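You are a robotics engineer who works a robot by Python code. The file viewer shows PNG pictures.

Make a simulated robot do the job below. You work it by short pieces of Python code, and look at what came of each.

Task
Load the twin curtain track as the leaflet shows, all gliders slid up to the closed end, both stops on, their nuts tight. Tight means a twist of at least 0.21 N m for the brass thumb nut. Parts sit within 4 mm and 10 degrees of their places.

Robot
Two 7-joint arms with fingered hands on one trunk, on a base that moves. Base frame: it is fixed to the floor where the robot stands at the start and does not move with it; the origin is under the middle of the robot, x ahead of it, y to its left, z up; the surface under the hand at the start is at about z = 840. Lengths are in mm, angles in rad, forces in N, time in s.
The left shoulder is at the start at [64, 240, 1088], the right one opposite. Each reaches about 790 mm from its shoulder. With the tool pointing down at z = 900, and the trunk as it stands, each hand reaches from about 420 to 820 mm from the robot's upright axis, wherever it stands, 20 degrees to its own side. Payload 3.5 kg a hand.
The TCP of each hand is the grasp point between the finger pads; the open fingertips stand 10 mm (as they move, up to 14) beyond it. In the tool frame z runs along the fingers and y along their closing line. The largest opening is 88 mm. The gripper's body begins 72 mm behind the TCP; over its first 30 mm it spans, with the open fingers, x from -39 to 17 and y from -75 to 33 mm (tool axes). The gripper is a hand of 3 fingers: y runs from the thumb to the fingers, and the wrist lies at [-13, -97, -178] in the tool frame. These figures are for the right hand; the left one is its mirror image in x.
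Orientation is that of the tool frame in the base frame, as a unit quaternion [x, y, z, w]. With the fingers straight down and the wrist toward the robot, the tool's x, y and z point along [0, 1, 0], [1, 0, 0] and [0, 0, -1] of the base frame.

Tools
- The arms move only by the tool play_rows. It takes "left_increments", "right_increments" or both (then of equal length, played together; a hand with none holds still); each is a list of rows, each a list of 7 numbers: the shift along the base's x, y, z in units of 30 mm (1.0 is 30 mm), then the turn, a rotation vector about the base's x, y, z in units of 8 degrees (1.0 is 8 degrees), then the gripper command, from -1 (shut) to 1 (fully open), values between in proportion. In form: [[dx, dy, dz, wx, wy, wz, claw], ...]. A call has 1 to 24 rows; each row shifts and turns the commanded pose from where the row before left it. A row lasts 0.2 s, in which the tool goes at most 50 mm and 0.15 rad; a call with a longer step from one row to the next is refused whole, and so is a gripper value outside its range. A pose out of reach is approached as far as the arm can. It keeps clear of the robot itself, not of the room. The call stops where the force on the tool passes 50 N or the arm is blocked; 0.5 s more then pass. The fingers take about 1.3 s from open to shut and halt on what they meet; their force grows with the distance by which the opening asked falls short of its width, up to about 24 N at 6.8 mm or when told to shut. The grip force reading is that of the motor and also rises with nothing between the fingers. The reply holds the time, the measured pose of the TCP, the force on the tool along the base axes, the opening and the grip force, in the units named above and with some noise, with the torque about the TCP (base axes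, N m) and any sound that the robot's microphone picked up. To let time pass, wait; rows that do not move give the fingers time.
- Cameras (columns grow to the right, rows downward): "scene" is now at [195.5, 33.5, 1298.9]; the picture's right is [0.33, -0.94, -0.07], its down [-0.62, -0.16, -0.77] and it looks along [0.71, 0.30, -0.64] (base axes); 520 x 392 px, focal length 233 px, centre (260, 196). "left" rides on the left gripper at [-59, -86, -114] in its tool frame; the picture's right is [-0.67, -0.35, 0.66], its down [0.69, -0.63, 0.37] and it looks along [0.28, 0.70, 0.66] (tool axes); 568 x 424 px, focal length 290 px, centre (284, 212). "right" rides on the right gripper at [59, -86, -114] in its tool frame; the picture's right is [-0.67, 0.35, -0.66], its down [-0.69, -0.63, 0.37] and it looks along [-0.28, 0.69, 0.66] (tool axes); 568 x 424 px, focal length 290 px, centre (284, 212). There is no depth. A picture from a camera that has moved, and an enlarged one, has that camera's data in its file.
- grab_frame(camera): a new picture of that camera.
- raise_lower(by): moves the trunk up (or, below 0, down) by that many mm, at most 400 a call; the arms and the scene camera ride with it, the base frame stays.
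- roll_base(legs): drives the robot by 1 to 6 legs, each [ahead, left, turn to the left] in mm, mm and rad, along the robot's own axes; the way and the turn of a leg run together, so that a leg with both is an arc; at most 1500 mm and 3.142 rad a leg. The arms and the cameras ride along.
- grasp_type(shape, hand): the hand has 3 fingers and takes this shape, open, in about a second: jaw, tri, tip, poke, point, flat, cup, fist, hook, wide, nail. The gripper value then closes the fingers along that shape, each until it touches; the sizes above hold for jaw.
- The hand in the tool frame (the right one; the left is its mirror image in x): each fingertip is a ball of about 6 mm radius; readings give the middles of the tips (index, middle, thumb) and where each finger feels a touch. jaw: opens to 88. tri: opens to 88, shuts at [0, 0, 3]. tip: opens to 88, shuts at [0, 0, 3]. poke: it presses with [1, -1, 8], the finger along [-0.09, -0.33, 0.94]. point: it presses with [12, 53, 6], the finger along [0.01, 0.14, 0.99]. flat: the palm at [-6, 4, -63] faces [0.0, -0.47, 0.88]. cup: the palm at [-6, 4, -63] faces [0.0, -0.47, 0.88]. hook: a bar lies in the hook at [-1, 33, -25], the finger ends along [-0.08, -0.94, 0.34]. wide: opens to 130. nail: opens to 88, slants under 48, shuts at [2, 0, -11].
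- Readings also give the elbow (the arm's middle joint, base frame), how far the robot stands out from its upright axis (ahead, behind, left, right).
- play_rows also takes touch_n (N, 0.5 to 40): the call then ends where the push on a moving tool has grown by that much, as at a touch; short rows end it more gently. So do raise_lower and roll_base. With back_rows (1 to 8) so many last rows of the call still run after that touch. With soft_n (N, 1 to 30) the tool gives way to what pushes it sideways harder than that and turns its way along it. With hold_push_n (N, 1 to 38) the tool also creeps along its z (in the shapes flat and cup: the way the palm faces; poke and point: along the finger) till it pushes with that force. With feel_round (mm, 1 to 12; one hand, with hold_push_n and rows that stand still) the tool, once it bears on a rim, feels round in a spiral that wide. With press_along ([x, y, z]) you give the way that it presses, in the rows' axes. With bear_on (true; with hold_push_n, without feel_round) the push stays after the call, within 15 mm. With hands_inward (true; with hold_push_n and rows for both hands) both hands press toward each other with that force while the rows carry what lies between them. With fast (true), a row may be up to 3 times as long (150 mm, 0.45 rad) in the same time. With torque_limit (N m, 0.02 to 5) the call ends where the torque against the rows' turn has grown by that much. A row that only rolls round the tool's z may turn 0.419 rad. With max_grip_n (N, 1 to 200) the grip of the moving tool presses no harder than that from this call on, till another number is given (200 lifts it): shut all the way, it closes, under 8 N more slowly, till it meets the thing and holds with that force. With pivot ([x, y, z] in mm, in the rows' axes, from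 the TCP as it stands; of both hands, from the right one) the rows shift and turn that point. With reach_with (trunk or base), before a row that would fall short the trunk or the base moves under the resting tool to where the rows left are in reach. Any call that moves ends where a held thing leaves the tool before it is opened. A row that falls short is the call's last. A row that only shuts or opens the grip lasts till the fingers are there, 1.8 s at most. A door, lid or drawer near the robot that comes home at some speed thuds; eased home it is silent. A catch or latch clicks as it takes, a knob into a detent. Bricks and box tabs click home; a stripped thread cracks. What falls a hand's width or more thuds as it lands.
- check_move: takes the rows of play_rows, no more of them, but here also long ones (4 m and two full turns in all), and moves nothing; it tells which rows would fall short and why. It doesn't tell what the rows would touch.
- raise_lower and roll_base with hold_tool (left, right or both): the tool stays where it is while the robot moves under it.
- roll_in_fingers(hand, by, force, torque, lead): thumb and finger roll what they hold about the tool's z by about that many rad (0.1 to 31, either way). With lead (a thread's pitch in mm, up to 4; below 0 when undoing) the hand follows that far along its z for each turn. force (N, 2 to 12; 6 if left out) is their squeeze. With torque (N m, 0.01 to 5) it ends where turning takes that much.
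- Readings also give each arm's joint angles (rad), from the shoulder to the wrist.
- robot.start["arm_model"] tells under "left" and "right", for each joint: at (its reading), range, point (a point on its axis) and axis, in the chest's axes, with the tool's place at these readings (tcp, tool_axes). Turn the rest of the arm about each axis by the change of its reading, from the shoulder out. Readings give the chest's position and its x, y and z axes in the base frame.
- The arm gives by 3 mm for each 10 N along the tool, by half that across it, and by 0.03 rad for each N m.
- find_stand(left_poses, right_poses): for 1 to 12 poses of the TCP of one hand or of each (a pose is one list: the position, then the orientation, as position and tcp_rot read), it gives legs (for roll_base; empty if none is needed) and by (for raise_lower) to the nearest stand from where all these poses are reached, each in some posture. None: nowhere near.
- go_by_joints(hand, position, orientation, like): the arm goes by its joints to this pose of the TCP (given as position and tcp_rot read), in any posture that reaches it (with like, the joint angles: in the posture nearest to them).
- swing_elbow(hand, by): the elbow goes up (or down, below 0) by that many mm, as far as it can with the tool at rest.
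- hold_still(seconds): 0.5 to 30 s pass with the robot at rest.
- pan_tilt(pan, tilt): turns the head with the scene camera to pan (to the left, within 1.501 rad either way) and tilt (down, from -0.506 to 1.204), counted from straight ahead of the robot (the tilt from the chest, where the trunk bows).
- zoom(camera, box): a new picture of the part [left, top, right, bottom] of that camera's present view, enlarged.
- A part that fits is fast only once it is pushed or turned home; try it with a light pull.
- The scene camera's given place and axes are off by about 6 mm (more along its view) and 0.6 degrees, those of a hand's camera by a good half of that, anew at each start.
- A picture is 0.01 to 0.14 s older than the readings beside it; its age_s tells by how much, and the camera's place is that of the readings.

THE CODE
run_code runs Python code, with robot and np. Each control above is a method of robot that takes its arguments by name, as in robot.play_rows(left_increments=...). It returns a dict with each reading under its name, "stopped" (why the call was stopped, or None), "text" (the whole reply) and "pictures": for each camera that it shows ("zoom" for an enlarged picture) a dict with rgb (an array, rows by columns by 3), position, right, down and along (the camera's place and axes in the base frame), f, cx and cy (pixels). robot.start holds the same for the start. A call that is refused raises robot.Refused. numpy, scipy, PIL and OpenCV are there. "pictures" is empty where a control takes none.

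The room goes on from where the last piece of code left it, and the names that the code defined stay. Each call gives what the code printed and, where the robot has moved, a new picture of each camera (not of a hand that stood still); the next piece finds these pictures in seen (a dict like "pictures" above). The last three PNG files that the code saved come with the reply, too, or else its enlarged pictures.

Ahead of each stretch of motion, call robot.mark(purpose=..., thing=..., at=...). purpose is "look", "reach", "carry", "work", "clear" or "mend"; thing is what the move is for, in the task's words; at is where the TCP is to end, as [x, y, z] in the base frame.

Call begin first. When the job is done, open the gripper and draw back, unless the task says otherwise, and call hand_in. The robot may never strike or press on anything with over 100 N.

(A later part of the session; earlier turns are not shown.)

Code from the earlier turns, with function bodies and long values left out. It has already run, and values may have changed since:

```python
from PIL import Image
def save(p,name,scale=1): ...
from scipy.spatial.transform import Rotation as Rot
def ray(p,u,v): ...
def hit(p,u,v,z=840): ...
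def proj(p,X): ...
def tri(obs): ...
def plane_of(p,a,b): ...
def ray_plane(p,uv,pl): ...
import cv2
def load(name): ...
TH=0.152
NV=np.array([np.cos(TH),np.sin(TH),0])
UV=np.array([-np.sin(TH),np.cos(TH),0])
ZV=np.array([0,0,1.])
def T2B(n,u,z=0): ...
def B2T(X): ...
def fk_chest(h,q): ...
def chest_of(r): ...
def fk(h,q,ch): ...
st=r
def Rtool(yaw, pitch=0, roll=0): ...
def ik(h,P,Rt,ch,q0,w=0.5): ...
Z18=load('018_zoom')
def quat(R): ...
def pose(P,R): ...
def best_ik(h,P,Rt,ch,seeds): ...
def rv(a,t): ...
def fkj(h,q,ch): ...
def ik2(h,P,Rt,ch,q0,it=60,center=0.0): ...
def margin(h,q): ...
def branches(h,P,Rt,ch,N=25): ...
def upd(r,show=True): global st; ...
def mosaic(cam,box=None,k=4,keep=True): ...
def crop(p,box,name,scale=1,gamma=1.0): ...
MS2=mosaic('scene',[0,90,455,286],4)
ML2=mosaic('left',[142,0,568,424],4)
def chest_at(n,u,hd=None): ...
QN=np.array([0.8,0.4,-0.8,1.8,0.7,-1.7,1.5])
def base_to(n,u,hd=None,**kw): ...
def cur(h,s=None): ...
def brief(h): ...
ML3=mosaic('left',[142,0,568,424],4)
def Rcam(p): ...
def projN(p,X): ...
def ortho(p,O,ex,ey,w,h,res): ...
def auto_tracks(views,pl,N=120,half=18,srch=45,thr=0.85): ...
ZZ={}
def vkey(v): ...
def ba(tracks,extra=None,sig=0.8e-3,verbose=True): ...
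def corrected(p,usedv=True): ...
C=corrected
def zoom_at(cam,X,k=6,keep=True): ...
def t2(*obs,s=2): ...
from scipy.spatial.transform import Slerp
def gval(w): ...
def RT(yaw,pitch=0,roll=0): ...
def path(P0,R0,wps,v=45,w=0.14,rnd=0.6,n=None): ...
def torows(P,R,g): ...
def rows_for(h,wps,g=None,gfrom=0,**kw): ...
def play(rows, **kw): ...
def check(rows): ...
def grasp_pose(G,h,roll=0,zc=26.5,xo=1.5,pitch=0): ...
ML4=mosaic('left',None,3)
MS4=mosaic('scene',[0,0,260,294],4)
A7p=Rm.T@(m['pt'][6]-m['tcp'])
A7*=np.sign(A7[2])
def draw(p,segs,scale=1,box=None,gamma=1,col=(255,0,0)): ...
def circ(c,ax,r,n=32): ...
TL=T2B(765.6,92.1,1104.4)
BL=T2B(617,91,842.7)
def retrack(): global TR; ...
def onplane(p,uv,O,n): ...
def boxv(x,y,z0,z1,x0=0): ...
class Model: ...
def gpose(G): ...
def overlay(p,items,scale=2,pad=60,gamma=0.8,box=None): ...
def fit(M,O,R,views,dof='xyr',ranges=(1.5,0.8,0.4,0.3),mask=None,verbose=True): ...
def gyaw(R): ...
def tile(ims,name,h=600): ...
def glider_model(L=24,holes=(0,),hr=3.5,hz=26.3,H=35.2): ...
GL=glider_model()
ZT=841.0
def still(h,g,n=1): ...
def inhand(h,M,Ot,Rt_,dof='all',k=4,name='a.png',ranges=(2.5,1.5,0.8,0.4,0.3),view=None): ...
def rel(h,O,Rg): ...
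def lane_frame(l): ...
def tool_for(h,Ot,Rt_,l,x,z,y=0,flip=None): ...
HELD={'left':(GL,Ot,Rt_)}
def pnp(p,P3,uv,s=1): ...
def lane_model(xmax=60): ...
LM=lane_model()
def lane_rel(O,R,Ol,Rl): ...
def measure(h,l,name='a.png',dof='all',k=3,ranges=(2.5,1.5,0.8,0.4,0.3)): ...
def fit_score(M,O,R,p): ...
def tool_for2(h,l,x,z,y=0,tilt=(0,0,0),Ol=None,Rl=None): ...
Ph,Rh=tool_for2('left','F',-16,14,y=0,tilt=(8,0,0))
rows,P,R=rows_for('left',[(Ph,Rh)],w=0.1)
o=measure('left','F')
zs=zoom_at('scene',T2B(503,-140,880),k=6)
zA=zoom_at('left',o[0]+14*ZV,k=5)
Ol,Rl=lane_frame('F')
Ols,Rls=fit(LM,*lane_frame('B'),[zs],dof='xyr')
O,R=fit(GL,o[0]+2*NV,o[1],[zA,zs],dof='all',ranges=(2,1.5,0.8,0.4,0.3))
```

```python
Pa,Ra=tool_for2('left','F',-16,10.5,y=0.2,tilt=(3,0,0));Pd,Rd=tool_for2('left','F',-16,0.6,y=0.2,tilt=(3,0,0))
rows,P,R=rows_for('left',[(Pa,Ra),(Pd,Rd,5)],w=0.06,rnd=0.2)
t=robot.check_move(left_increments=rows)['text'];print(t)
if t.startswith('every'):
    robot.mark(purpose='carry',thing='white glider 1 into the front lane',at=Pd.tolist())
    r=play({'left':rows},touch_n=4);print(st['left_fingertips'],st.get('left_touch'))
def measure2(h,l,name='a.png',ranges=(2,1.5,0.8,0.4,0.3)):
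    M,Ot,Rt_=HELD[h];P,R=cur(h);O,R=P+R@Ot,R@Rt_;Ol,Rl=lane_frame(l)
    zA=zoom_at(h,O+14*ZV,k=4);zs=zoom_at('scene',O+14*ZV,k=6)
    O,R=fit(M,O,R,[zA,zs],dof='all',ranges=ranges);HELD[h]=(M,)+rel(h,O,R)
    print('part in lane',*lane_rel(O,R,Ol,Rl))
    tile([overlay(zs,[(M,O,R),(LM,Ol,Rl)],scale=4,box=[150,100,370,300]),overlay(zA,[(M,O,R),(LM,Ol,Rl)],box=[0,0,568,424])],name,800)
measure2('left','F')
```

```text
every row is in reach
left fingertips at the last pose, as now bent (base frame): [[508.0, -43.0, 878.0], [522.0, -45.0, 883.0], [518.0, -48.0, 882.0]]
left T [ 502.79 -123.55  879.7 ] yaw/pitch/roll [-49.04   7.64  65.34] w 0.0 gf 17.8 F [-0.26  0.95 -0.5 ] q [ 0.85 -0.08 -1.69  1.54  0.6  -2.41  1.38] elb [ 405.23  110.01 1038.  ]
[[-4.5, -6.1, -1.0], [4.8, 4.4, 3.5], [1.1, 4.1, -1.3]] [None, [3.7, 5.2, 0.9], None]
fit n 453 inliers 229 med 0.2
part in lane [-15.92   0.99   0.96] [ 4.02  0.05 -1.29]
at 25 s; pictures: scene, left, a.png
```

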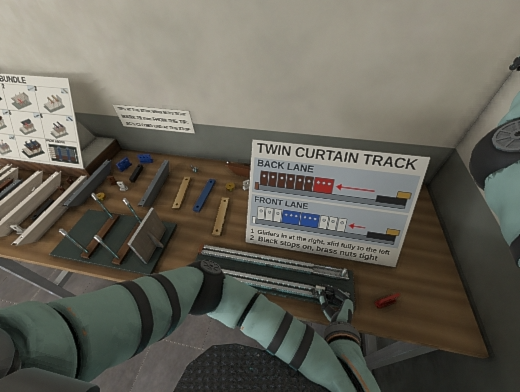

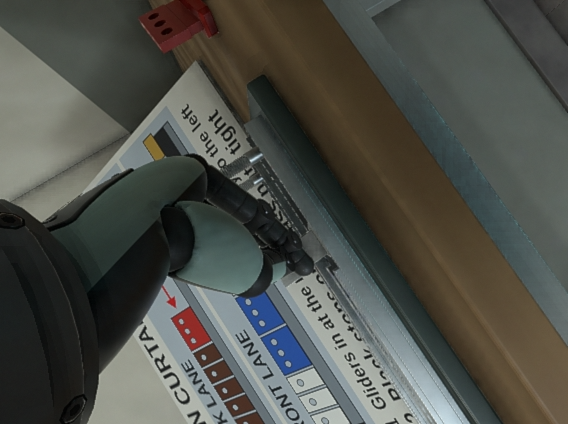

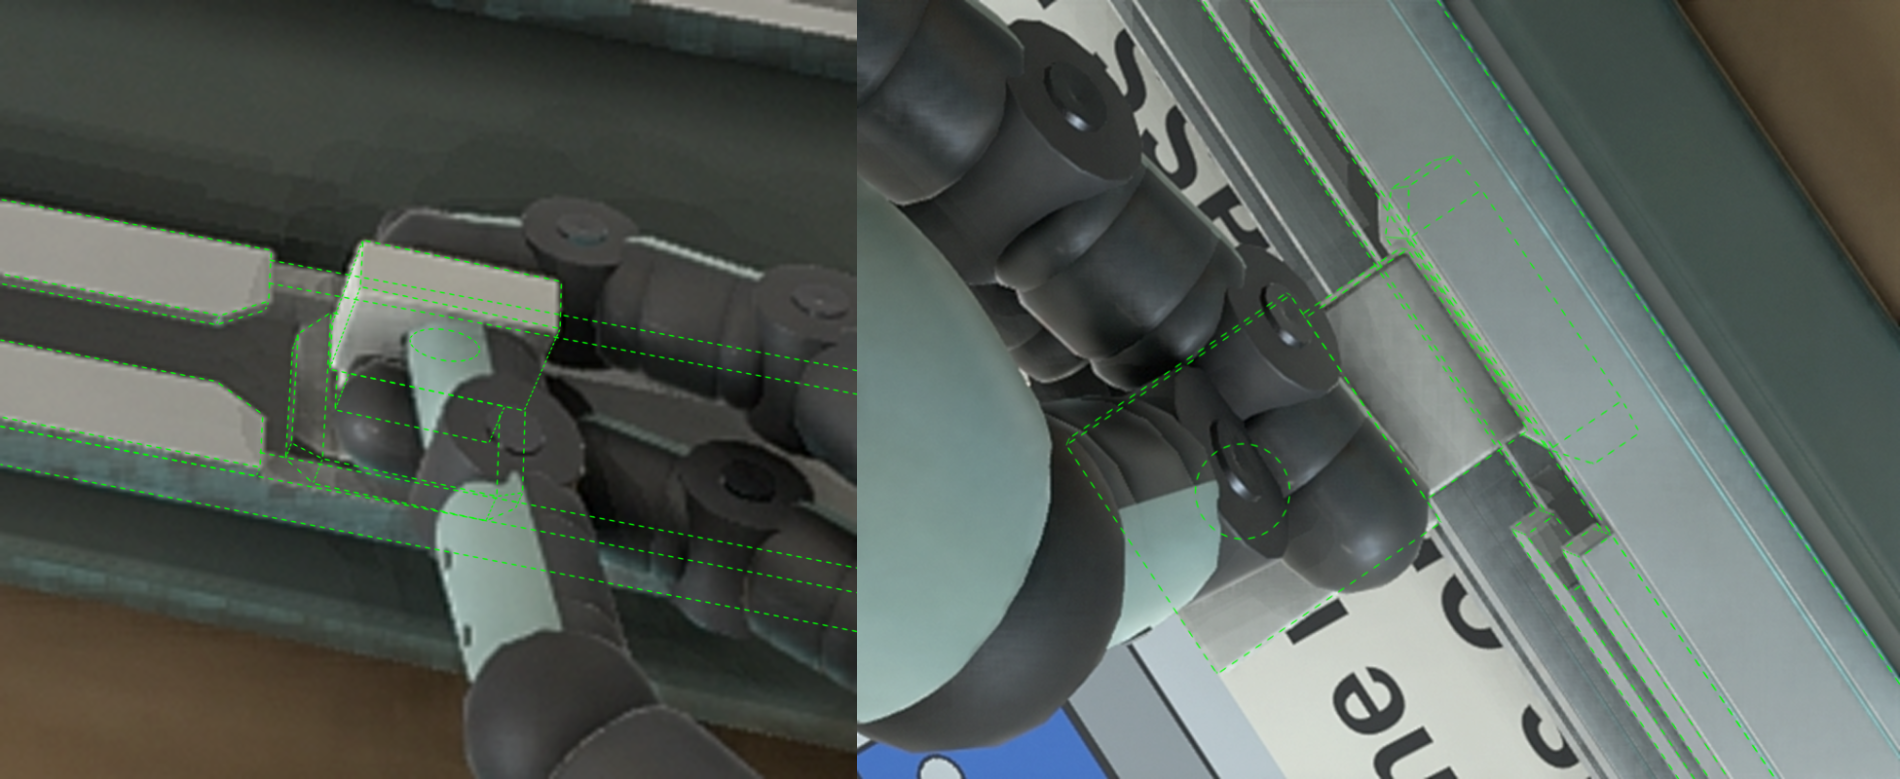

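```python
P0,R0=cur('left');Ol,Rl=lane_frame('F')
P1=P0+Rl@np.array([4,-0.2,-0.4]);P2=P1+Rl@np.array([61,0,0])
rows,P,R=rows_for('left',[(P1,R0,6),(P2,R0,12)],rnd=0)
robot.mark(purpose='work',thing='white glider 1, slide into the front lane',at=P2.tolist())
r=play({'left':rows},touch_n=6);print(st['left_fingertips'],st.get('left_touch'))
measure2('left','F')
```

```text
left T [501.86 -56.34 879.5 ] yaw/pitch/roll [-49.23   7.63  65.25] w 0.0 gf 18.3 F [-0.61 -0.01 -0.1 ] q [ 0.76  0.14 -1.67  1.79  0.49 -2.43  1.33] elb [ 403.56  180.37 1026.8 ]
[[-4.5, -6.1, -1.0], [5.1, 5.7, 4.9], [1.4, 3.9, -1.7]] [None, [4.2, 5.9, 1.3], None]
fit n 420 inliers 216 med 0.2
part in lane [49.87  0.96  2.77] [ 3.25  0.51 -2.14]
at 28 s; pictures: scene, left, a.png
```

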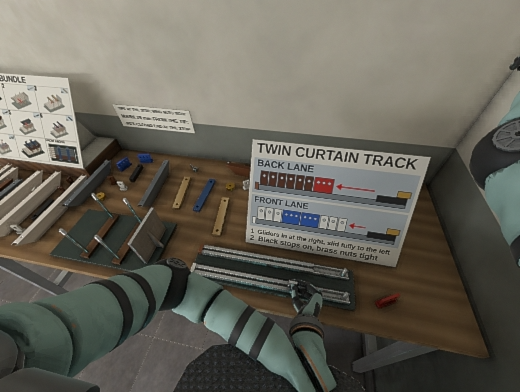

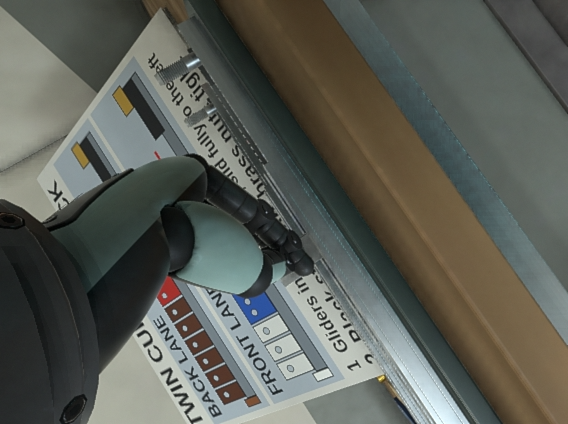

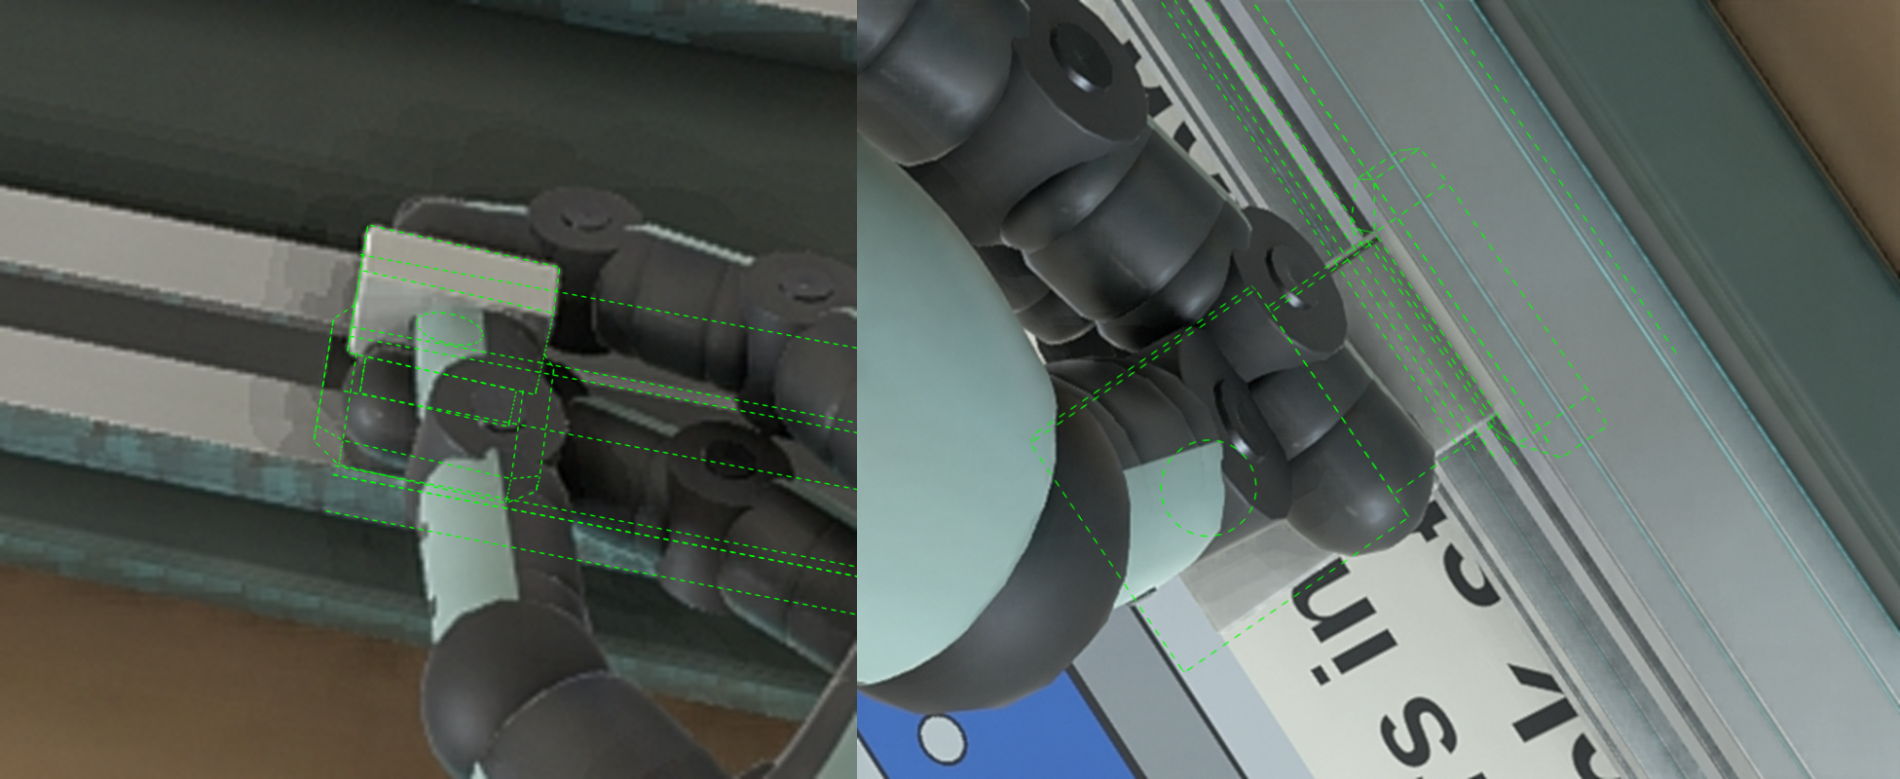

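```python
P0,R0=cur('left')
robot.mark(purpose='clear',thing='white glider 1',at=(P0+35*ZV).tolist())
rows=still('left',gval(10))
r=play({'left':rows},max_grip_n=6);print(st['left_fingertips'],st.get('left_touch'))
zs=zoom_at('scene',P0,k=6);crop(zs,[130,80,390,310],'a.png',4,0.7)
```

```text
left T [500.04 -58.29 879.6 ] yaw/pitch/roll [-49.17   7.72  65.3 ] w 10.6 gf 0.1 F [-7.97  0.82 -2.7 ] q [ 0.76  0.14 -1.67  1.78  0.49 -2.43  1.33] elb [ 402.1  180.7 1021.7]
[[-4.1, -0.9, -2.2], [9.3, 12.5, 4.2], [2.9, -2.4, -2.0]] [None, [7.9, 8.8, 1.4], None]
at 30 s; pictures: scene, left, a.png
```

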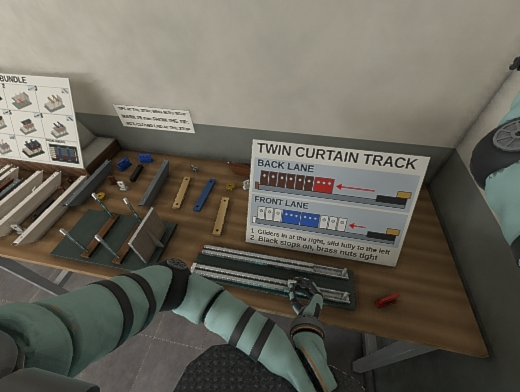

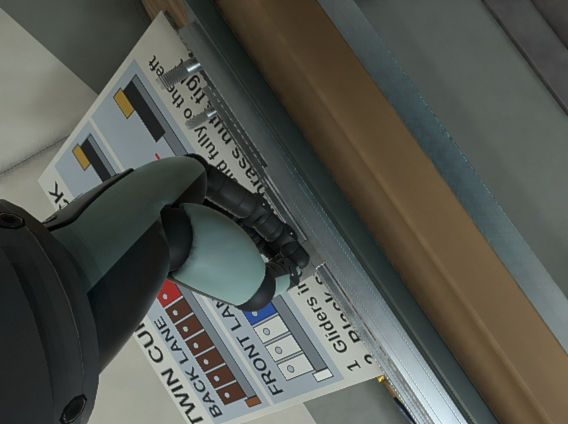

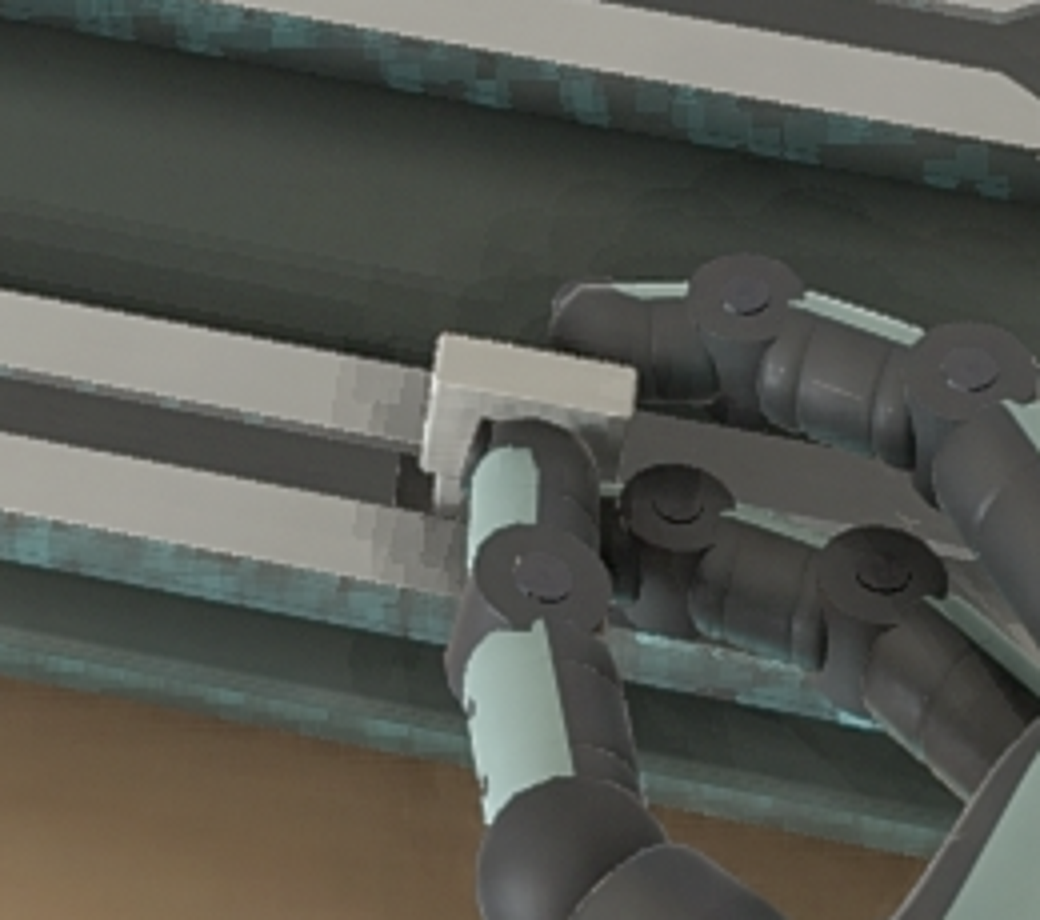

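```python
P0,R0=cur('left')
P,R=path(P0,R0,[(P0-6*NV,R0)],n=4)
rows=torows(P,R,[gval(15),gval(20),gval(25),gval(30)])
r=play({'left':rows});print(st['left_fingertips'],st.get('left_touch'))
zs=zoom_at('scene',P0,k=6);crop(zs,[130,80,390,310],'a.png',4,0.7)
```

```text
left T [491.3  -57.25 879.9 ] yaw/pitch/roll [-49.23   7.63  65.25] w 27.3 gf 0.1 F [-13.53   2.17   1.8 ] q [ 0.74  0.13 -1.67  1.8   0.48 -2.45  1.33] elb [ 393.63  179.57 1019.2 ]
[[-4.4, 9.8, 0.0], [8.5, 24.3, 3.3], [-0.3, -20.5, 3.1]] [[-0.6, 14.4, 1.8], None, None]
at 31 s; pictures: scene, left, a.png
```

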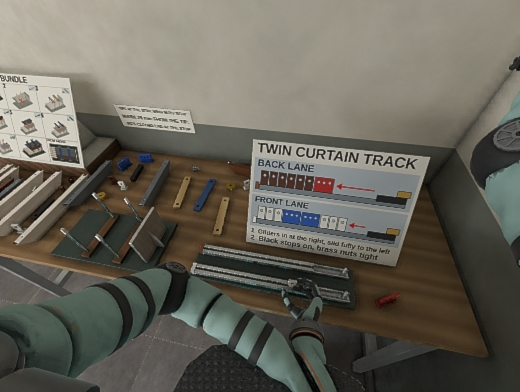

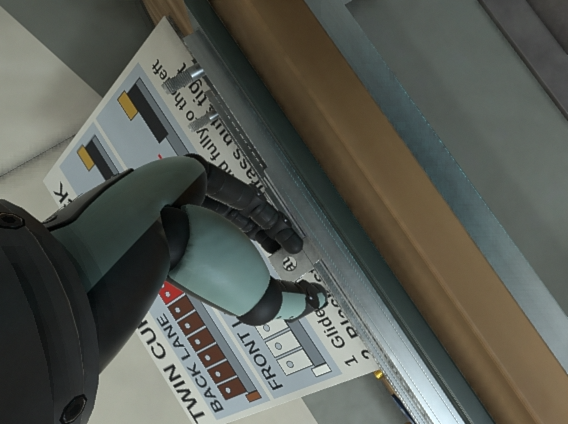

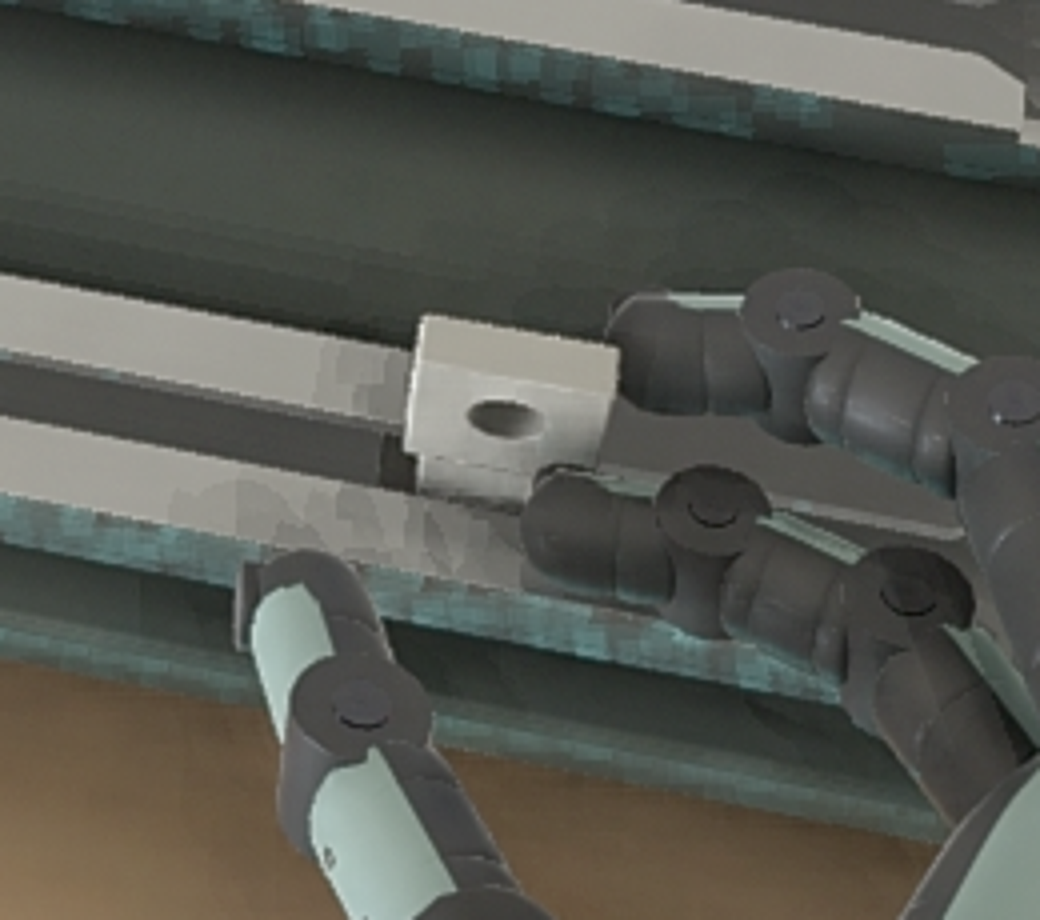

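```python
Z18['cam']='left';Z15=ZZ['015']
def sub(p,X,half=30):
    pc=C(p);uv,zz=projN(pc,X);hp=int(half*pc['f']/zz);l,t=int(uv[0])-hp,int(uv[1])-hp
    l=max(l,0);t=max(t,0);q=dict(p);q.pop('sm',None);q['rgb']=np.asarray(p['rgb'])[t:int(uv[1])+hp,l:int(uv[0])+hp];q['cx']=p['cx']-l;q['cy']=p['cy']-t
    return q
def search(M,c,views,yaws=range(-90,90,10),rad=4,step=1.0,half=40):
    views=[sub(v,c+17*ZV,half) for v in views];best=[]
    for yaw in yaws:
        _,R=gpose(dict(c=c,yaw=yaw));pre=[]
        for p in views:
            pc=C(p);v=M.visible(R.T@(pc['position']-c));P=M.P[v]@R.T+c;D=M.D[v]@R.T
            uv,zz=projN(pc,P);t=projN(pc,P+.1*D)[0]-uv;t/=np.linalg.norm(t,axis=1)[:,None]+1e-9;nn=np.c_[-t[:,1],t[:,0]]
            sc=pc['f']/zz.mean()
            if 'sm' not in p: p['sm']=cv2.GaussianBlur((np.asarray(p['rgb']).astype(np.float32)/255)**0.6,(0,0),max(0.8,0.4*sc))
            pre.append((p,pc,P,nn*max(1,0.6*sc)))
        for a in np.arange(-rad,rad+.01,step):
            for b in np.arange(-rad,rad+.01,step):
                s=0
                for p,pc,P,nn in pre:
                    uv=(projN(pc,P+a*NV+b*UV)[0]-.5);f=lambda S:cv2.remap(p['sm'],S[None,:,0].astype(np.float32),S[None,:,1].astype(np.float32),cv2.INTER_LINEAR,borderMode=cv2.BORDER_REPLICATE)[0]
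                    s+=np.minimum(np.linalg.norm(f(uv+nn)-f(uv-nn),axis=1),0.12).mean()
                best.append((s,yaw,a,b))
    best.sort(reverse=True);s,yaw,a,b=best[0]
    O,R=fit(M,*gpose(dict(c=c+a*NV+b*UV,yaw=yaw)),views,ranges=(1.2,0.8,0.5))
    return dict(c=O,yaw=gyaw(R),M=M),views
def show(G,views,name,M=None,h=500):
    tile([overlay(v,[(M or G['M'],*gpose(G))],scale=4,box=[0,0,v['rgb'].shape[1],v['rgb'].shape[0]],gamma=0.7) for v in views],name,h)
W2,vs=search(GL,T2B(836,142,ZT),[ML3,ML4,Z18,Z15,MS2]);print(B2T(W2['c']),W2['yaw']);show(W2,vs,'a.png')
c=hit(C(Z18),256,96,ZT+26.3);c[2]=ZT;print(B2T(c))
B1,vs=search(GL,c,[ML3,ML2,Z18]);print(B2T(B1['c']),B1['yaw']);show(B1,vs,'b.png')
for nm,p,uv,z in [('sect top near corner',ML3,(896,634),None)]: pass
print('section',t2((ML3,893,621),(ML2,703,624),s=1),t2((ML3,897,637),(ML2,706,636),(MS2,862,209),s=1))
print('sect bottom',B2T(hit(C(Z18),140,222,ZT)),B2T(hit(C(Z18),0,375,ZT)),B2T(hit(C(ML3),1195,447,ZT)),B2T(hit(C(ML3),955,632,ZT)))
print('plate',B2T(hit(C(Z18),304,214,ZT+2)),'wall',B2T(hit(C(ML3),700,785,ZT)),B2T(tri([(C(ML3),541,597),(C(ML2),394,626)])[0]))
```

```text
fit n 1681 inliers 482 med 0.34
[837.85 143.37 841.  ] 36.51294486343058
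[846.27  67.33 841.  ]
fit n 1009 inliers 391 med 0.28
[848.54  67.01 841.  ] -13.843728141591034
section (array([911.01, 234.21, 883.04]), 0.7) (array([901.21, 239.31, 882.03]), 1.2)
sect bottom [894.61 118.75 841.  ] [908.66 201.97 841.  ] [881.48  47.18 841.  ] [905.55 210.85 841.  ]
plate [808.83  92.77 843.  ] wall [966.97 403.38 841.  ] [ 970.02  367.42 1049.11]
at 31 s; pictures: a.png, b.png
```

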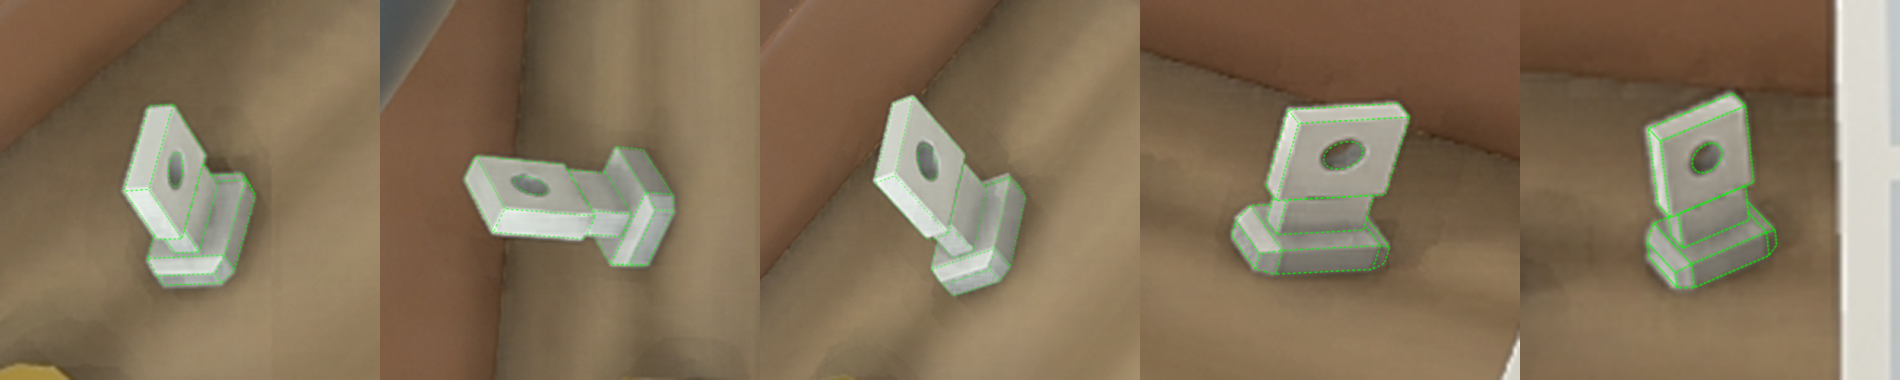

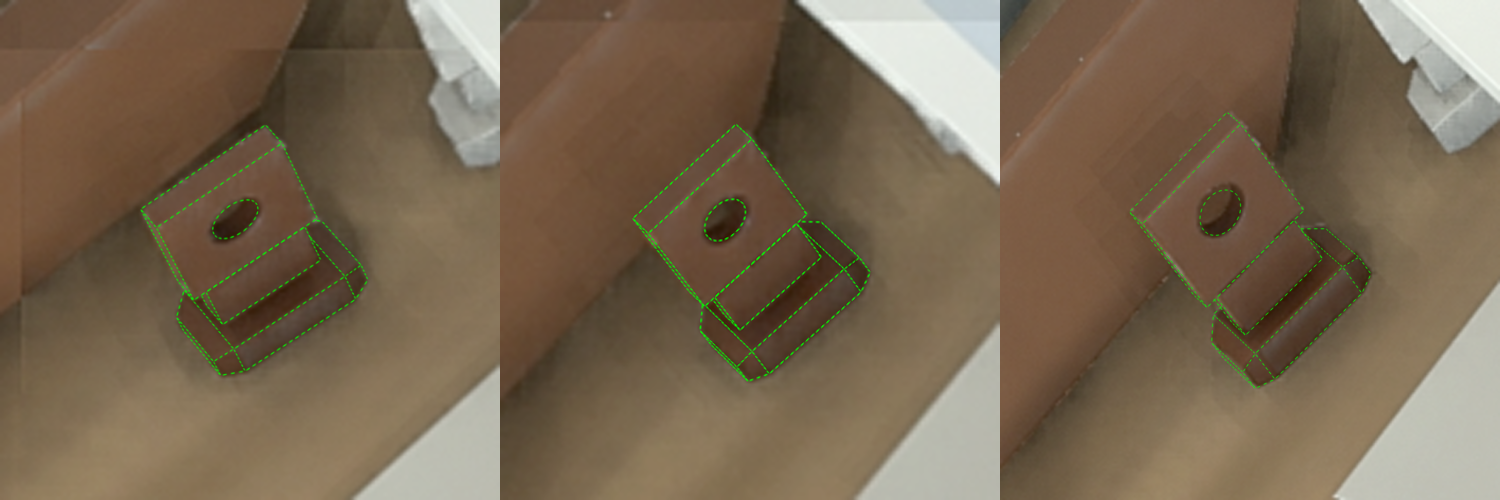

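```python
P4,R4=cur('left',ML4['st'])
def tt(a,b):
    X,e=tri([(C(ML4),a[0]/0.8,a[1]/0.8),(C(MS4),b[0]/2+150,b[1]/2+600)]);return R4.T@(X-P4),np.round(e[0],1)
print('idx MCP',tt((462,398),(1003,638)))
print('idx PIP',tt((597,470),(1081,708)))
print('idx DIP',tt((662,520),(1080,752)))
print('mid PIP',tt((575,530),(1135,655)))
print('mid DIP',tt((635,570),(1122,700)))
print('thumb IP',tt((730,715),(893,712)))
print('thumb MCP',tt((625,725),(858,678)))
print('thumb CMC',tt((440,560),(795,600)))
print('thenar',tt((535,625),(822,640)))
crop(MS4,[480,820,760,1030],'a.png',5,0.7)
```

```text
idx MCP (array([-11.73,  26.69, -65.95]), np.float64(0.0))
idx PIP (array([ -8.75,  34.58, -27.05]), np.float64(0.2))
idx DIP (array([-9.44, 28.39, -6.58]), np.float64(1.3))
mid PIP (array([ 12.92,  39.99, -16.75]), np.float64(2.5))
mid DIP (array([10.22, 31.77,  1.11]), np.float64(0.9))
thumb IP (array([ -5.22, -26.84, -12.89]), np.float64(0.1))
thumb MCP (array([ -3.07, -29.4 , -34.31]), np.float64(3.8))
thumb CMC (array([-12.81, -24.15, -78.54]), np.float64(0.9))
thenar (array([-10.86, -25.46, -60.6 ]), np.float64(1.1))
at 31 s; pictures: a.png
```

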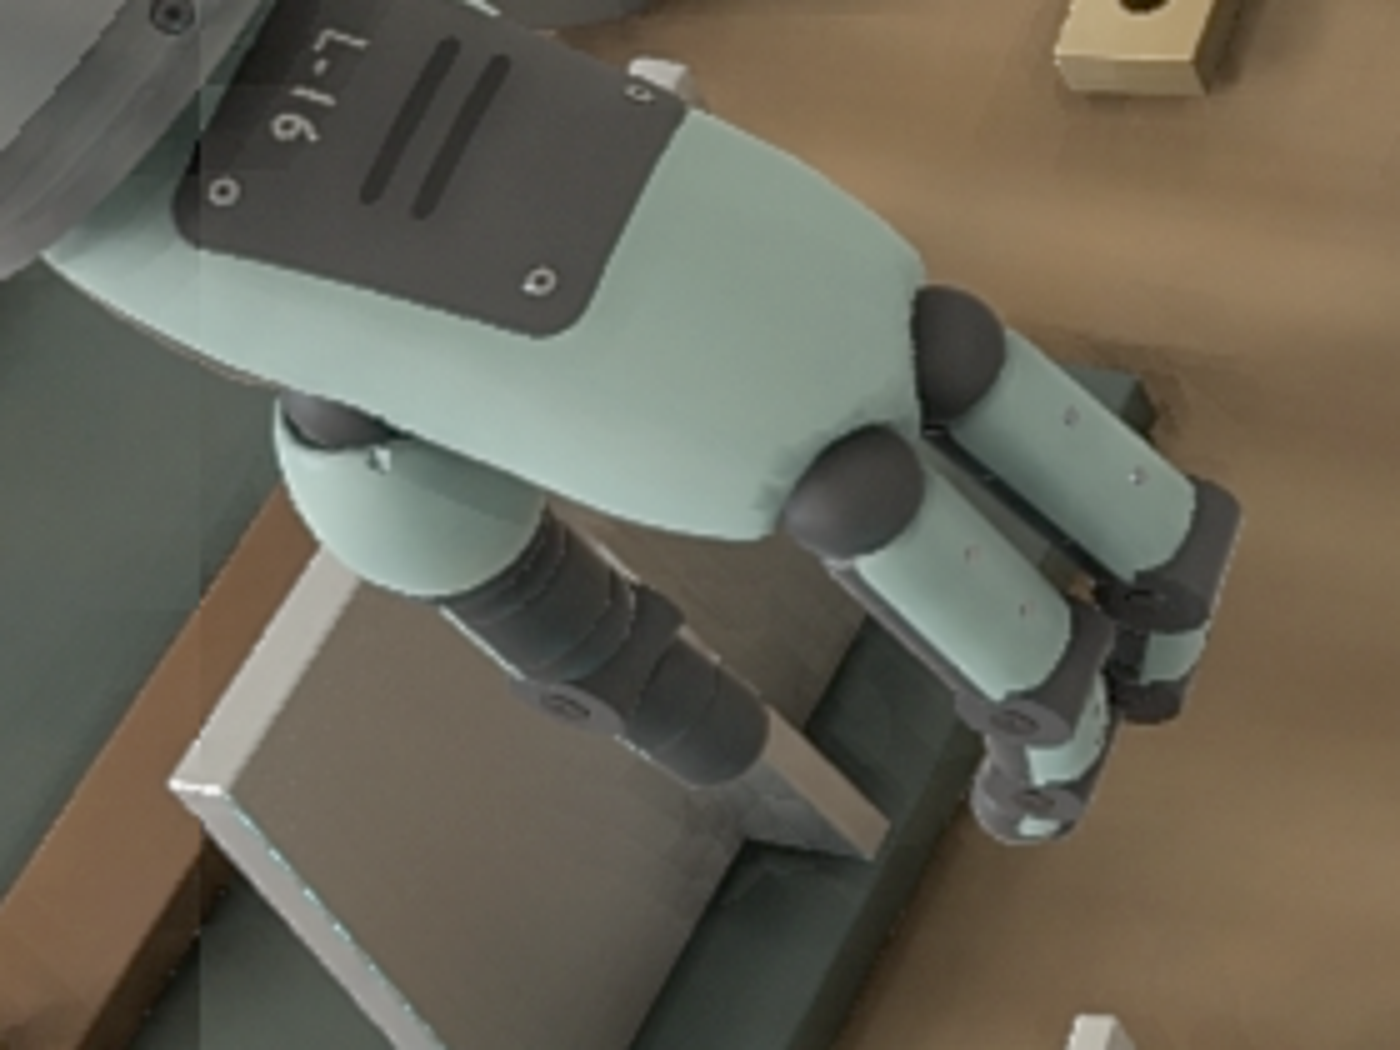

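```python
def capsule(a,b,r0,r1=None,n=None):
    a=np.array(a,float);b=np.array(b,float);r1=r0 if r1 is None else r1;n=n or max(2,int(np.linalg.norm(b-a)/(0.6*min(r0,r1)))+1)
    t=np.linspace(0,1,n)[:,None];return np.c_[a+t*(b-a),r0+t*(r1-r0)]
def hand_spheres(h,w,shape='jaw'):
    d=w/2+6.2-19.7;a=19.7+d
    ch=[[(-5,a,3,6),(-7,28.4+.9*d,-6.6,6.5),(-9,34.6+.6*d,-27,7.5),(-12,25,-65,10)],
        [(9,a,3,6),(10,31.5+.9*d,-2,6.5),(12,42+.6*d,-20,7.5),(10,25,-66,10)],
        [(0,-a,3.3,6.5),(-2,-27-.85*d,-13,8),(-3,-31-.6*d,-34,9.5),(-8,-26-.3*d,-58,16),(-11,-24,-78,13)]]
    S=[]
    for c in ch:
        for p,q in zip(c[:-1],c[1:]): S.append(capsule(p[:3],q[:3],p[3],q[3]))
    S.append(capsule((-9,18,-70),(3,-35,-98),13));S.append(capsule((10,18,-70),(20,-35,-98),13))
    for s in(0,12,24):
        c=A7p+s*A7;q=circ(c,A7,24,10)[:-1];S.append(np.c_[q,np.full(len(q),9.5)])
    S.append(capsule(A7p-12*A7,(12.7,-97,-178),34,43))
    cam=np.array([-59,-86,-114.]);al=np.array([.28,.70,.66]);S.append(capsule(cam-6*al,cam-22*al,16));S.append(capsule(cam-15*al,A7p+12*A7,7))
    S=np.vstack(S)
    if h=='right':S[:,0]*=-1
    return S
OBS={}
def add_box(name,c,half,yaw=0,R=None):
    OBS[name]=(np.array(c,float),np.array(half,float),Rot.from_euler('z',TH+np.radians(yaw)).as_matrix() if R is None else R)
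def add_tbox(name,n,u,z): add_box(name,T2B(np.mean(n),np.mean(u),np.mean(z)),[abs(n[1]-n[0])/2,abs(u[1]-u[0])/2,abs(z[1]-z[0])/2])
def add_seg(name,a,b,hw,z):
    a=np.array(a,float);b=np.array(b,float);d=b-a;add_box(name,T2B(*(a+b)/2,np.mean(z)),[np.linalg.norm(d)/2,hw,(z[1]-z[0])/2],np.degrees(np.arctan2(d[1],d[0])))
add_tbox('table',(437,970),(-495,1190),(815,841));add_tbox('wall',(968,1100),(-700,1500),(0,2500));add_tbox('sidewall',(-500,1000),(-700,-540),(0,2500))
ey=(TL-BL)/np.linalg.norm(TL-BL);add_box('leaflet',(TL+BL)/2-208*UV+np.cross(UV,ey)*1.5,[209,np.linalg.norm(TL-BL)/2+1,3],R=np.array([UV,ey,np.cross(UV,ey)]).T)
add_tbox('leafbase',(617,810),(-326,93),(841,844))
add_seg('brownsect',(877,-8),(920,238),7,(841,884))
add_tbox('jigplate',(491,609),(341,350),(841,962));add_tbox('jigbase',(463,650),(318,637),(841,853))
for i,(n,u) in enumerate([(490,425),(610,425),(490,535),(610,535)]): add_tbox(f'post{i}',(n-4,n+4),(u-4,u+4),(841,979))
add_tbox('trackF',(491,517),(-199,211),(841,866));add_tbox('trackB',(551,577),(-199,211),(841,866))
add_tbox('studF',(500.7,508.7),(-188.3,-180.3),(841,888));add_tbox('studB',(560.7,568.7),(-188,-180),(841,888))
add_tbox('nut1',(807,835),(186,214),(841,857))
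def add_glider(name,G,L=24): add_box(name,G['c']+17.6*ZV,[2.5,L/2-2,17.6],G['yaw']);add_box(name+'_foot',G['c']+3.2*ZV,[8,L/2,3.2],G['yaw'])
def del_glider(name): OBS.pop(name,None);OBS.pop(name+'_foot',None)
add_glider('W2',W2);add_glider('B1',B1);add_glider('W3',dict(c=T2B(850,28,ZT),yaw=20))
def sdist(S,skip=()):
    out={}
    for k,(c,hf,R) in OBS.items():
        if k in skip:continue
        q=np.abs((S[:,:3]-c)@R)-hf;d=np.linalg.norm(np.maximum(q,0),axis=1)+np.minimum(q.max(1),0)-S[:,3];out[k]=float(d.min())
    return out
def world(S,P,R): return np.c_[S[:,:3]@R.T+P,S[:,3]]
def arm_spheres(pts): return np.vstack([capsule(pts[1],pts[3],55),capsule(pts[3],pts[4],55,48),capsule(pts[4],pts[5],48,43)])
def top(d,n=3): return ' '.join(f'{k}:{v:.0f}' for k,v in sorted(d.items(),key=lambda a:a[1])[:n])
def evalpose(h,P,R,w,ch,q0=QN,skip=(),center=1.0):
    d=sdist(world(hand_spheres(h,w),P,R),skip);q,e,pts=ik2(h,P,R,ch,q0,it=60,center=center);da=sdist(arm_spheres(pts))
    return d,da,q,e,pts
ch=chest_of(st)
for nm,G in(('W2',W2),('B1',B1)):
    for roll in(0,-15,-25,-35,-45,25):
        P,R=grasp_pose(G,'left',roll=roll,xo=2);d,da,q,e,pts=evalpose('left',P,R,20,ch,skip=(nm,'W2'))
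        print(nm,roll,'wrist',B2T(pts[5]).round(0),'hand',top(d),'| arm',top(da,1),'| ik',round(e,1),round(margin('left',q),2),'elb',B2T(pts[3]).round(0))
```

```text
W2 0 wrist [ 754.   94. 1048.] hand leaflet:-30 W2_foot:15 table:20 | arm leaflet:-32 | ik 0.0 0.27 elb [ 490.  153. 1146.]
W2 -15 wrist [ 726.  132. 1039.] hand leaflet:-4 W2_foot:14 table:19 | arm leaflet:-4 | ik 0.0 0.73 elb [ 460.  226. 1094.]
W2 -25 wrist [ 709.  155. 1027.] hand W2_foot:13 table:18 leaflet:18 | arm leaflet:20 | ik 0.0 0.77 elb [ 441.  247. 1074.]
W2 -35 wrist [ 693.  176. 1009.] hand leaflet:7 W2_foot:12 table:16 | arm leaflet:42 | ik 0.0 0.79 elb [ 423.  260. 1058.]
W2 -45 wrist [679. 195. 988.] hand W2_foot:11 leaflet:13 table:16 | arm jigplate:50 | ik 0.0 0.8 elb [ 408.  268. 1045.]
W2 25 wrist [ 677. -172. 1372.] hand brownsect:12 W2_foot:13 leaflet:16 | arm leaflet:237 | ik 609.0 0.01 elb [ 454.    3. 1330.]
B1 0 wrist [ 756.  101. 1048.] hand leaflet:-25 brownsect:-8 B1_foot:15 | arm leaflet:-28 | ik 1.1 0.18 elb [ 492.  139. 1155.]
B1 -15 wrist [ 750.  138. 1030.] hand brownsect:-9 leaflet:5 B1_foot:14 | arm leaflet:6 | ik 25.2 0.01 elb [ 488.  184. 1139.]
B1 -25 wrist [ 122.  716. 1068.] hand brownsect:-10 leaflet:9 B1_foot:13 | arm post0:315 | ik 1207.4 0.01 elb [ 162.  445. 1156.]
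B1 -35 wrist [ 122.  716. 1068.] hand brownsect:-12 B1_foot:12 table:16 | arm post0:316 | ik 1201.2 0.01 elb [ 160.  445. 1156.]
B1 -45 wrist [ 533.  566. 1538.] hand brownsect:-14 B1_foot:11 table:16 | arm post0:383 | ik 899.0 0.01 elb [ 374.  364. 1410.]
B1 25 wrist [ 733.   27. 1034.] hand leaflet:-37 brownsect:-6 B1_foot:13 | arm leaflet:-42 | ik 5.7 0.01 elb [ 482.  112. 1147.]
at 31 s; pictures: none, as the robot has not moved
```

```python
def pathcheck(h,P,R,w,skip=(),held=None,i0=1,ch=None,q0=None,verbose=True):
    ch=ch or chest_of(st);q=np.array(st[h+'_joint angles'] if q0 is None else q0);S=hand_spheres(h,w)
    if held is not None:
        M,Ot,Rt_=held;S2=np.c_[M.P[::4]@Rt_.T+Ot,np.zeros(len(M.P[::4]))]
    mh={};ma={};mo={};mm=9;me=0
    for i in range(1,len(P)):
        for t in(0.5,1.0):
            p=P[i-1]+t*(P[i]-P[i-1]);r=Slerp([0,1],R[i-1:i+1])(t).as_matrix()
            q,e,pts=ik2(h,p,r,ch,q,it=16,center=0.15);mm=min(mm,margin(h,q));me=max(me,e)
            if i<i0:continue
            for m_,d in((mh,sdist(world(S,p,r),skip)),(ma,sdist(arm_spheres(pts))))+(((mo,sdist(world(S2,p,r),skip)),) if held is not None else ()):
                for k,v in d.items():
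                    if v<m_.get(k,(1e9,))[0]:m_[k]=(v,i)
    f=lambda m_,n:' '.join(f'{k}:{v[0]:.0f}@{v[1]}' for k,v in sorted(m_.items(),key=lambda a:a[1][0])[:n])
    if verbose:print(len(P)-1,'rows | hand',f(mh,5),'| arm',f(ma,2),'| held',f(mo,3),'| margin',round(mm,2),'ik err',round(me,1))
    return q
add_tbox('gF',(500,508),(-70,-47),(866,892))
Pg,Rg=grasp_pose(W2,'left',roll=-27,xo=2,zc=25.3)
P0,R0=cur('left')
Rmid=Slerp([0,1],Rot.from_matrix([R0,Rg]))
wps=[(P0-9*NV-5*UV,R0,10),(P0-10*NV-5*UV+35*ZV,R0,25),(T2B(520,90,985),Rmid(0.6).as_matrix()),(T2B(690,235,985),Rg),(Pg+T2B(-8,55,60),Rg),(Pg+T2B(0,8,32),Rg,30)]
rows,P,R=rows_for('left',wps,g=gval(22),gfrom=0.3,rnd=0.4)
pathcheck('left',P,R,26,i0=3)
print(robot.check_move(left_increments=rows[:24])['text'])
```

```text
25 rows | hand leaflet:-2@25 gF:2@3 W2:19@25 trackF:21@3 nut1:39@25 | arm leaflet:36@25 jigplate:64@21 | held  | margin 0.07 ik err 0.0
every row is in reach
left fingertips at the last pose, as now bent (base frame): [[816.0, 293.0, 911.0], [819.0, 310.0, 903.0], [793.0, 272.0, 907.0]]
at 31 s; pictures: scene
```

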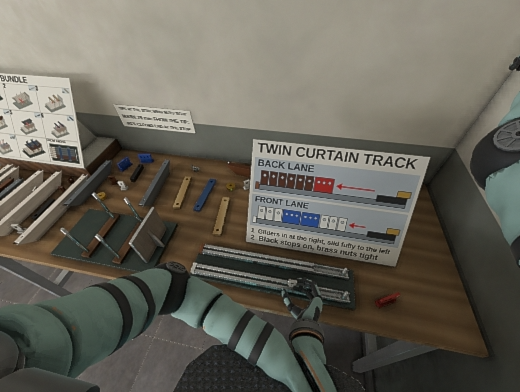

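```python
S=hand_spheres('left',22)
for roll in(-27,-35,-42,-50,-58):
    Pg,Rg=grasp_pose(W2,'left',roll=roll,xo=2,zc=25.3)
    print(roll,'cam',B2T(Pg+Rg@np.array([-59,-86,-114])).round(0),[top(sdist(world(S,Pg+T2B(*d),Rg),('W2','W2_foot')),2) for d in[(0,0,0),(0,0,20),(0,15,30),(0,40,40)]])
```

```text
-27 cam [769.  91. 998.] ['table:16 leaflet:16', 'leaflet:6 brownsect:33', 'leaflet:2 nut1:34', 'leaflet:17 nut1:42']
-35 cam [759. 106. 997.] ['leaflet:7 table:15', 'leaflet:-2 nut1:33', 'leaflet:7 nut1:34', 'leaflet:31 nut1:41']
-42 cam [749. 119. 994.] ['leaflet:10 table:15', 'leaflet:6 nut1:32', 'leaflet:20 nut1:33', 'nut1:41 leaflet:45']
-50 cam [739. 133. 988.] ['table:14 nut1:18', 'leaflet:21 nut1:31', 'nut1:33 leaflet:36', 'nut1:40 brownsect:48']
-58 cam [729. 146. 980.] ['table:13 nut1:15', 'nut1:30 table:33', 'nut1:33 brownsect:40', 'nut1:40 brownsect:47']
at 31 s; pictures: none, as the robot has not moved
```

```python
Pg,Rg=grasp_pose(W2,'left',roll=-48,xo=2,zc=24.5)
P0,R0=cur('left');Rmid=Slerp([0,1],Rot.from_matrix([R0,Rg]))
wps=[(P0-10*NV-5*UV,R0,10),(P0-12*NV-5*UV+40*ZV,R0,25)]
rows,P,R=rows_for('left',wps,rnd=0.2)
robot.mark(purpose='clear',thing='white glider 1',at=P[-1].tolist())
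r=play({'left':rows});print(st['left_fingertips'],st.get('left_touch'))
P0,R0=cur('left')
wps=[(T2B(530,90,985),Rmid(0.6).as_matrix()),(T2B(700,215,975),Rg),(Pg+T2B(-6,45,50),Rg),(Pg+T2B(0,14,30),Rg,30)]
rows,P,R=rows_for('left',wps,g=gval(22),gfrom=0.3,rnd=0.5)
pathcheck('left',P,R,26)
print(robot.check_move(left_increments=rows[:24])['text'])
```

```text
left T [483.23 -62.39 918.8 ] yaw/pitch/roll [-49.16   7.53  65.32] w 30.9 gf 0.0 F [-0.02  0.51  0.5 ] q [ 0.69  0.12 -1.59  1.91  0.52 -2.6   1.28] elb [ 382.08  178.81 1010.1 ]
[[-4.5, 20.6, 3.2], [9.0, 20.6, 3.2], [-0.5, -22.7, 2.9]] None
23 rows | hand gF:15@1 W2:16@23 leaflet:31@23 nut1:33@23 brownsect:40@23 | arm jigplate:27@21 post0:79@20 | held  | margin 0.02 ik err 0.0
every row is in reach
left fingertips at the last pose, as now bent (base frame): [[823.0, 294.0, 902.0], [816.0, 301.0, 892.0], [790.0, 266.0, 898.0]]
at 33 s; pictures: scene, left
```

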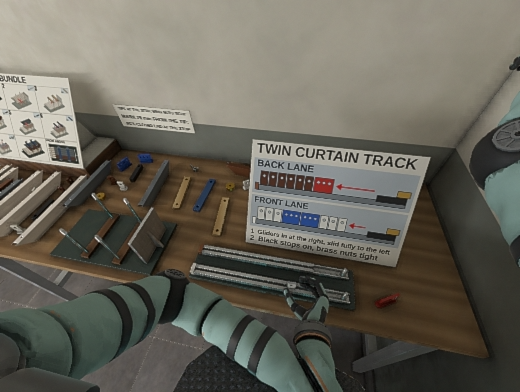

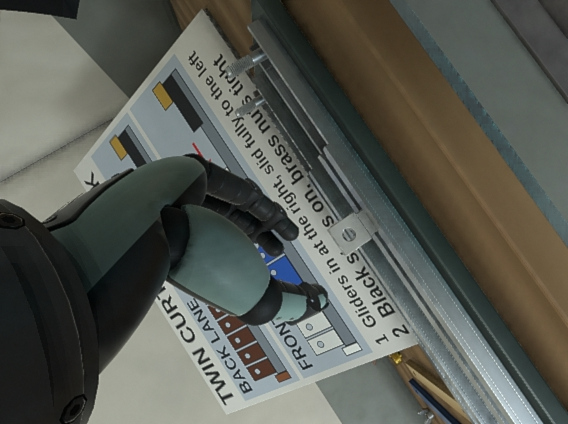

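```python
def armclear(h):
    _,_,pts=fk(h,st[h+'_joint angles'],chest_of(st));P,R=cur(h)
    d=sdist(arm_spheres(pts));print('arm',top(d,3),'| hand',top(sdist(world(hand_spheres(h,max(st[h+'_width'],0)),P,R)),4));return min(d.values())
robot.mark(purpose='reach',thing='white glider 2',at=Pg.tolist())
r=play({'left':rows[:19]});c=armclear('left')
if c>35 and not r['stopped']:
    r=play({'left':rows[19:]});armclear('left')
    ML6=mosaic('left',None,3);save(ML6,'a.png')
```

```text
left T [744.19 207.41 958.  ] yaw/pitch/roll [ 36.43   0.09 -48.06] w 23.7 gf 0.0 F [-0.62 -0.11 -0.4 ] q [ 0.36  0.76 -0.4   1.74  0.62 -0.9   1.85] elb [ 318.54  384.81 1051.1 ]
arm jigplate:50 post0:70 post1:130 | hand jigplate:82 nut1:99 leaflet:101 table:102
left T [837.66 158.49 900.1 ] yaw/pitch/roll [ 36.45   0.05 -48.16] w 23.7 gf 0.0 F [ 0.3  -0.65  0.1 ] q [ 0.65  0.5  -0.5   1.15  0.5  -0.64  1.68] elb [ 397.12  300.13 1050.6 ]
arm jigplate:37 leaflet:82 post0:96 | hand W2:16 leaflet:32 nut1:34 brownsect:40
at 39 s; pictures: scene, left, a.png
```

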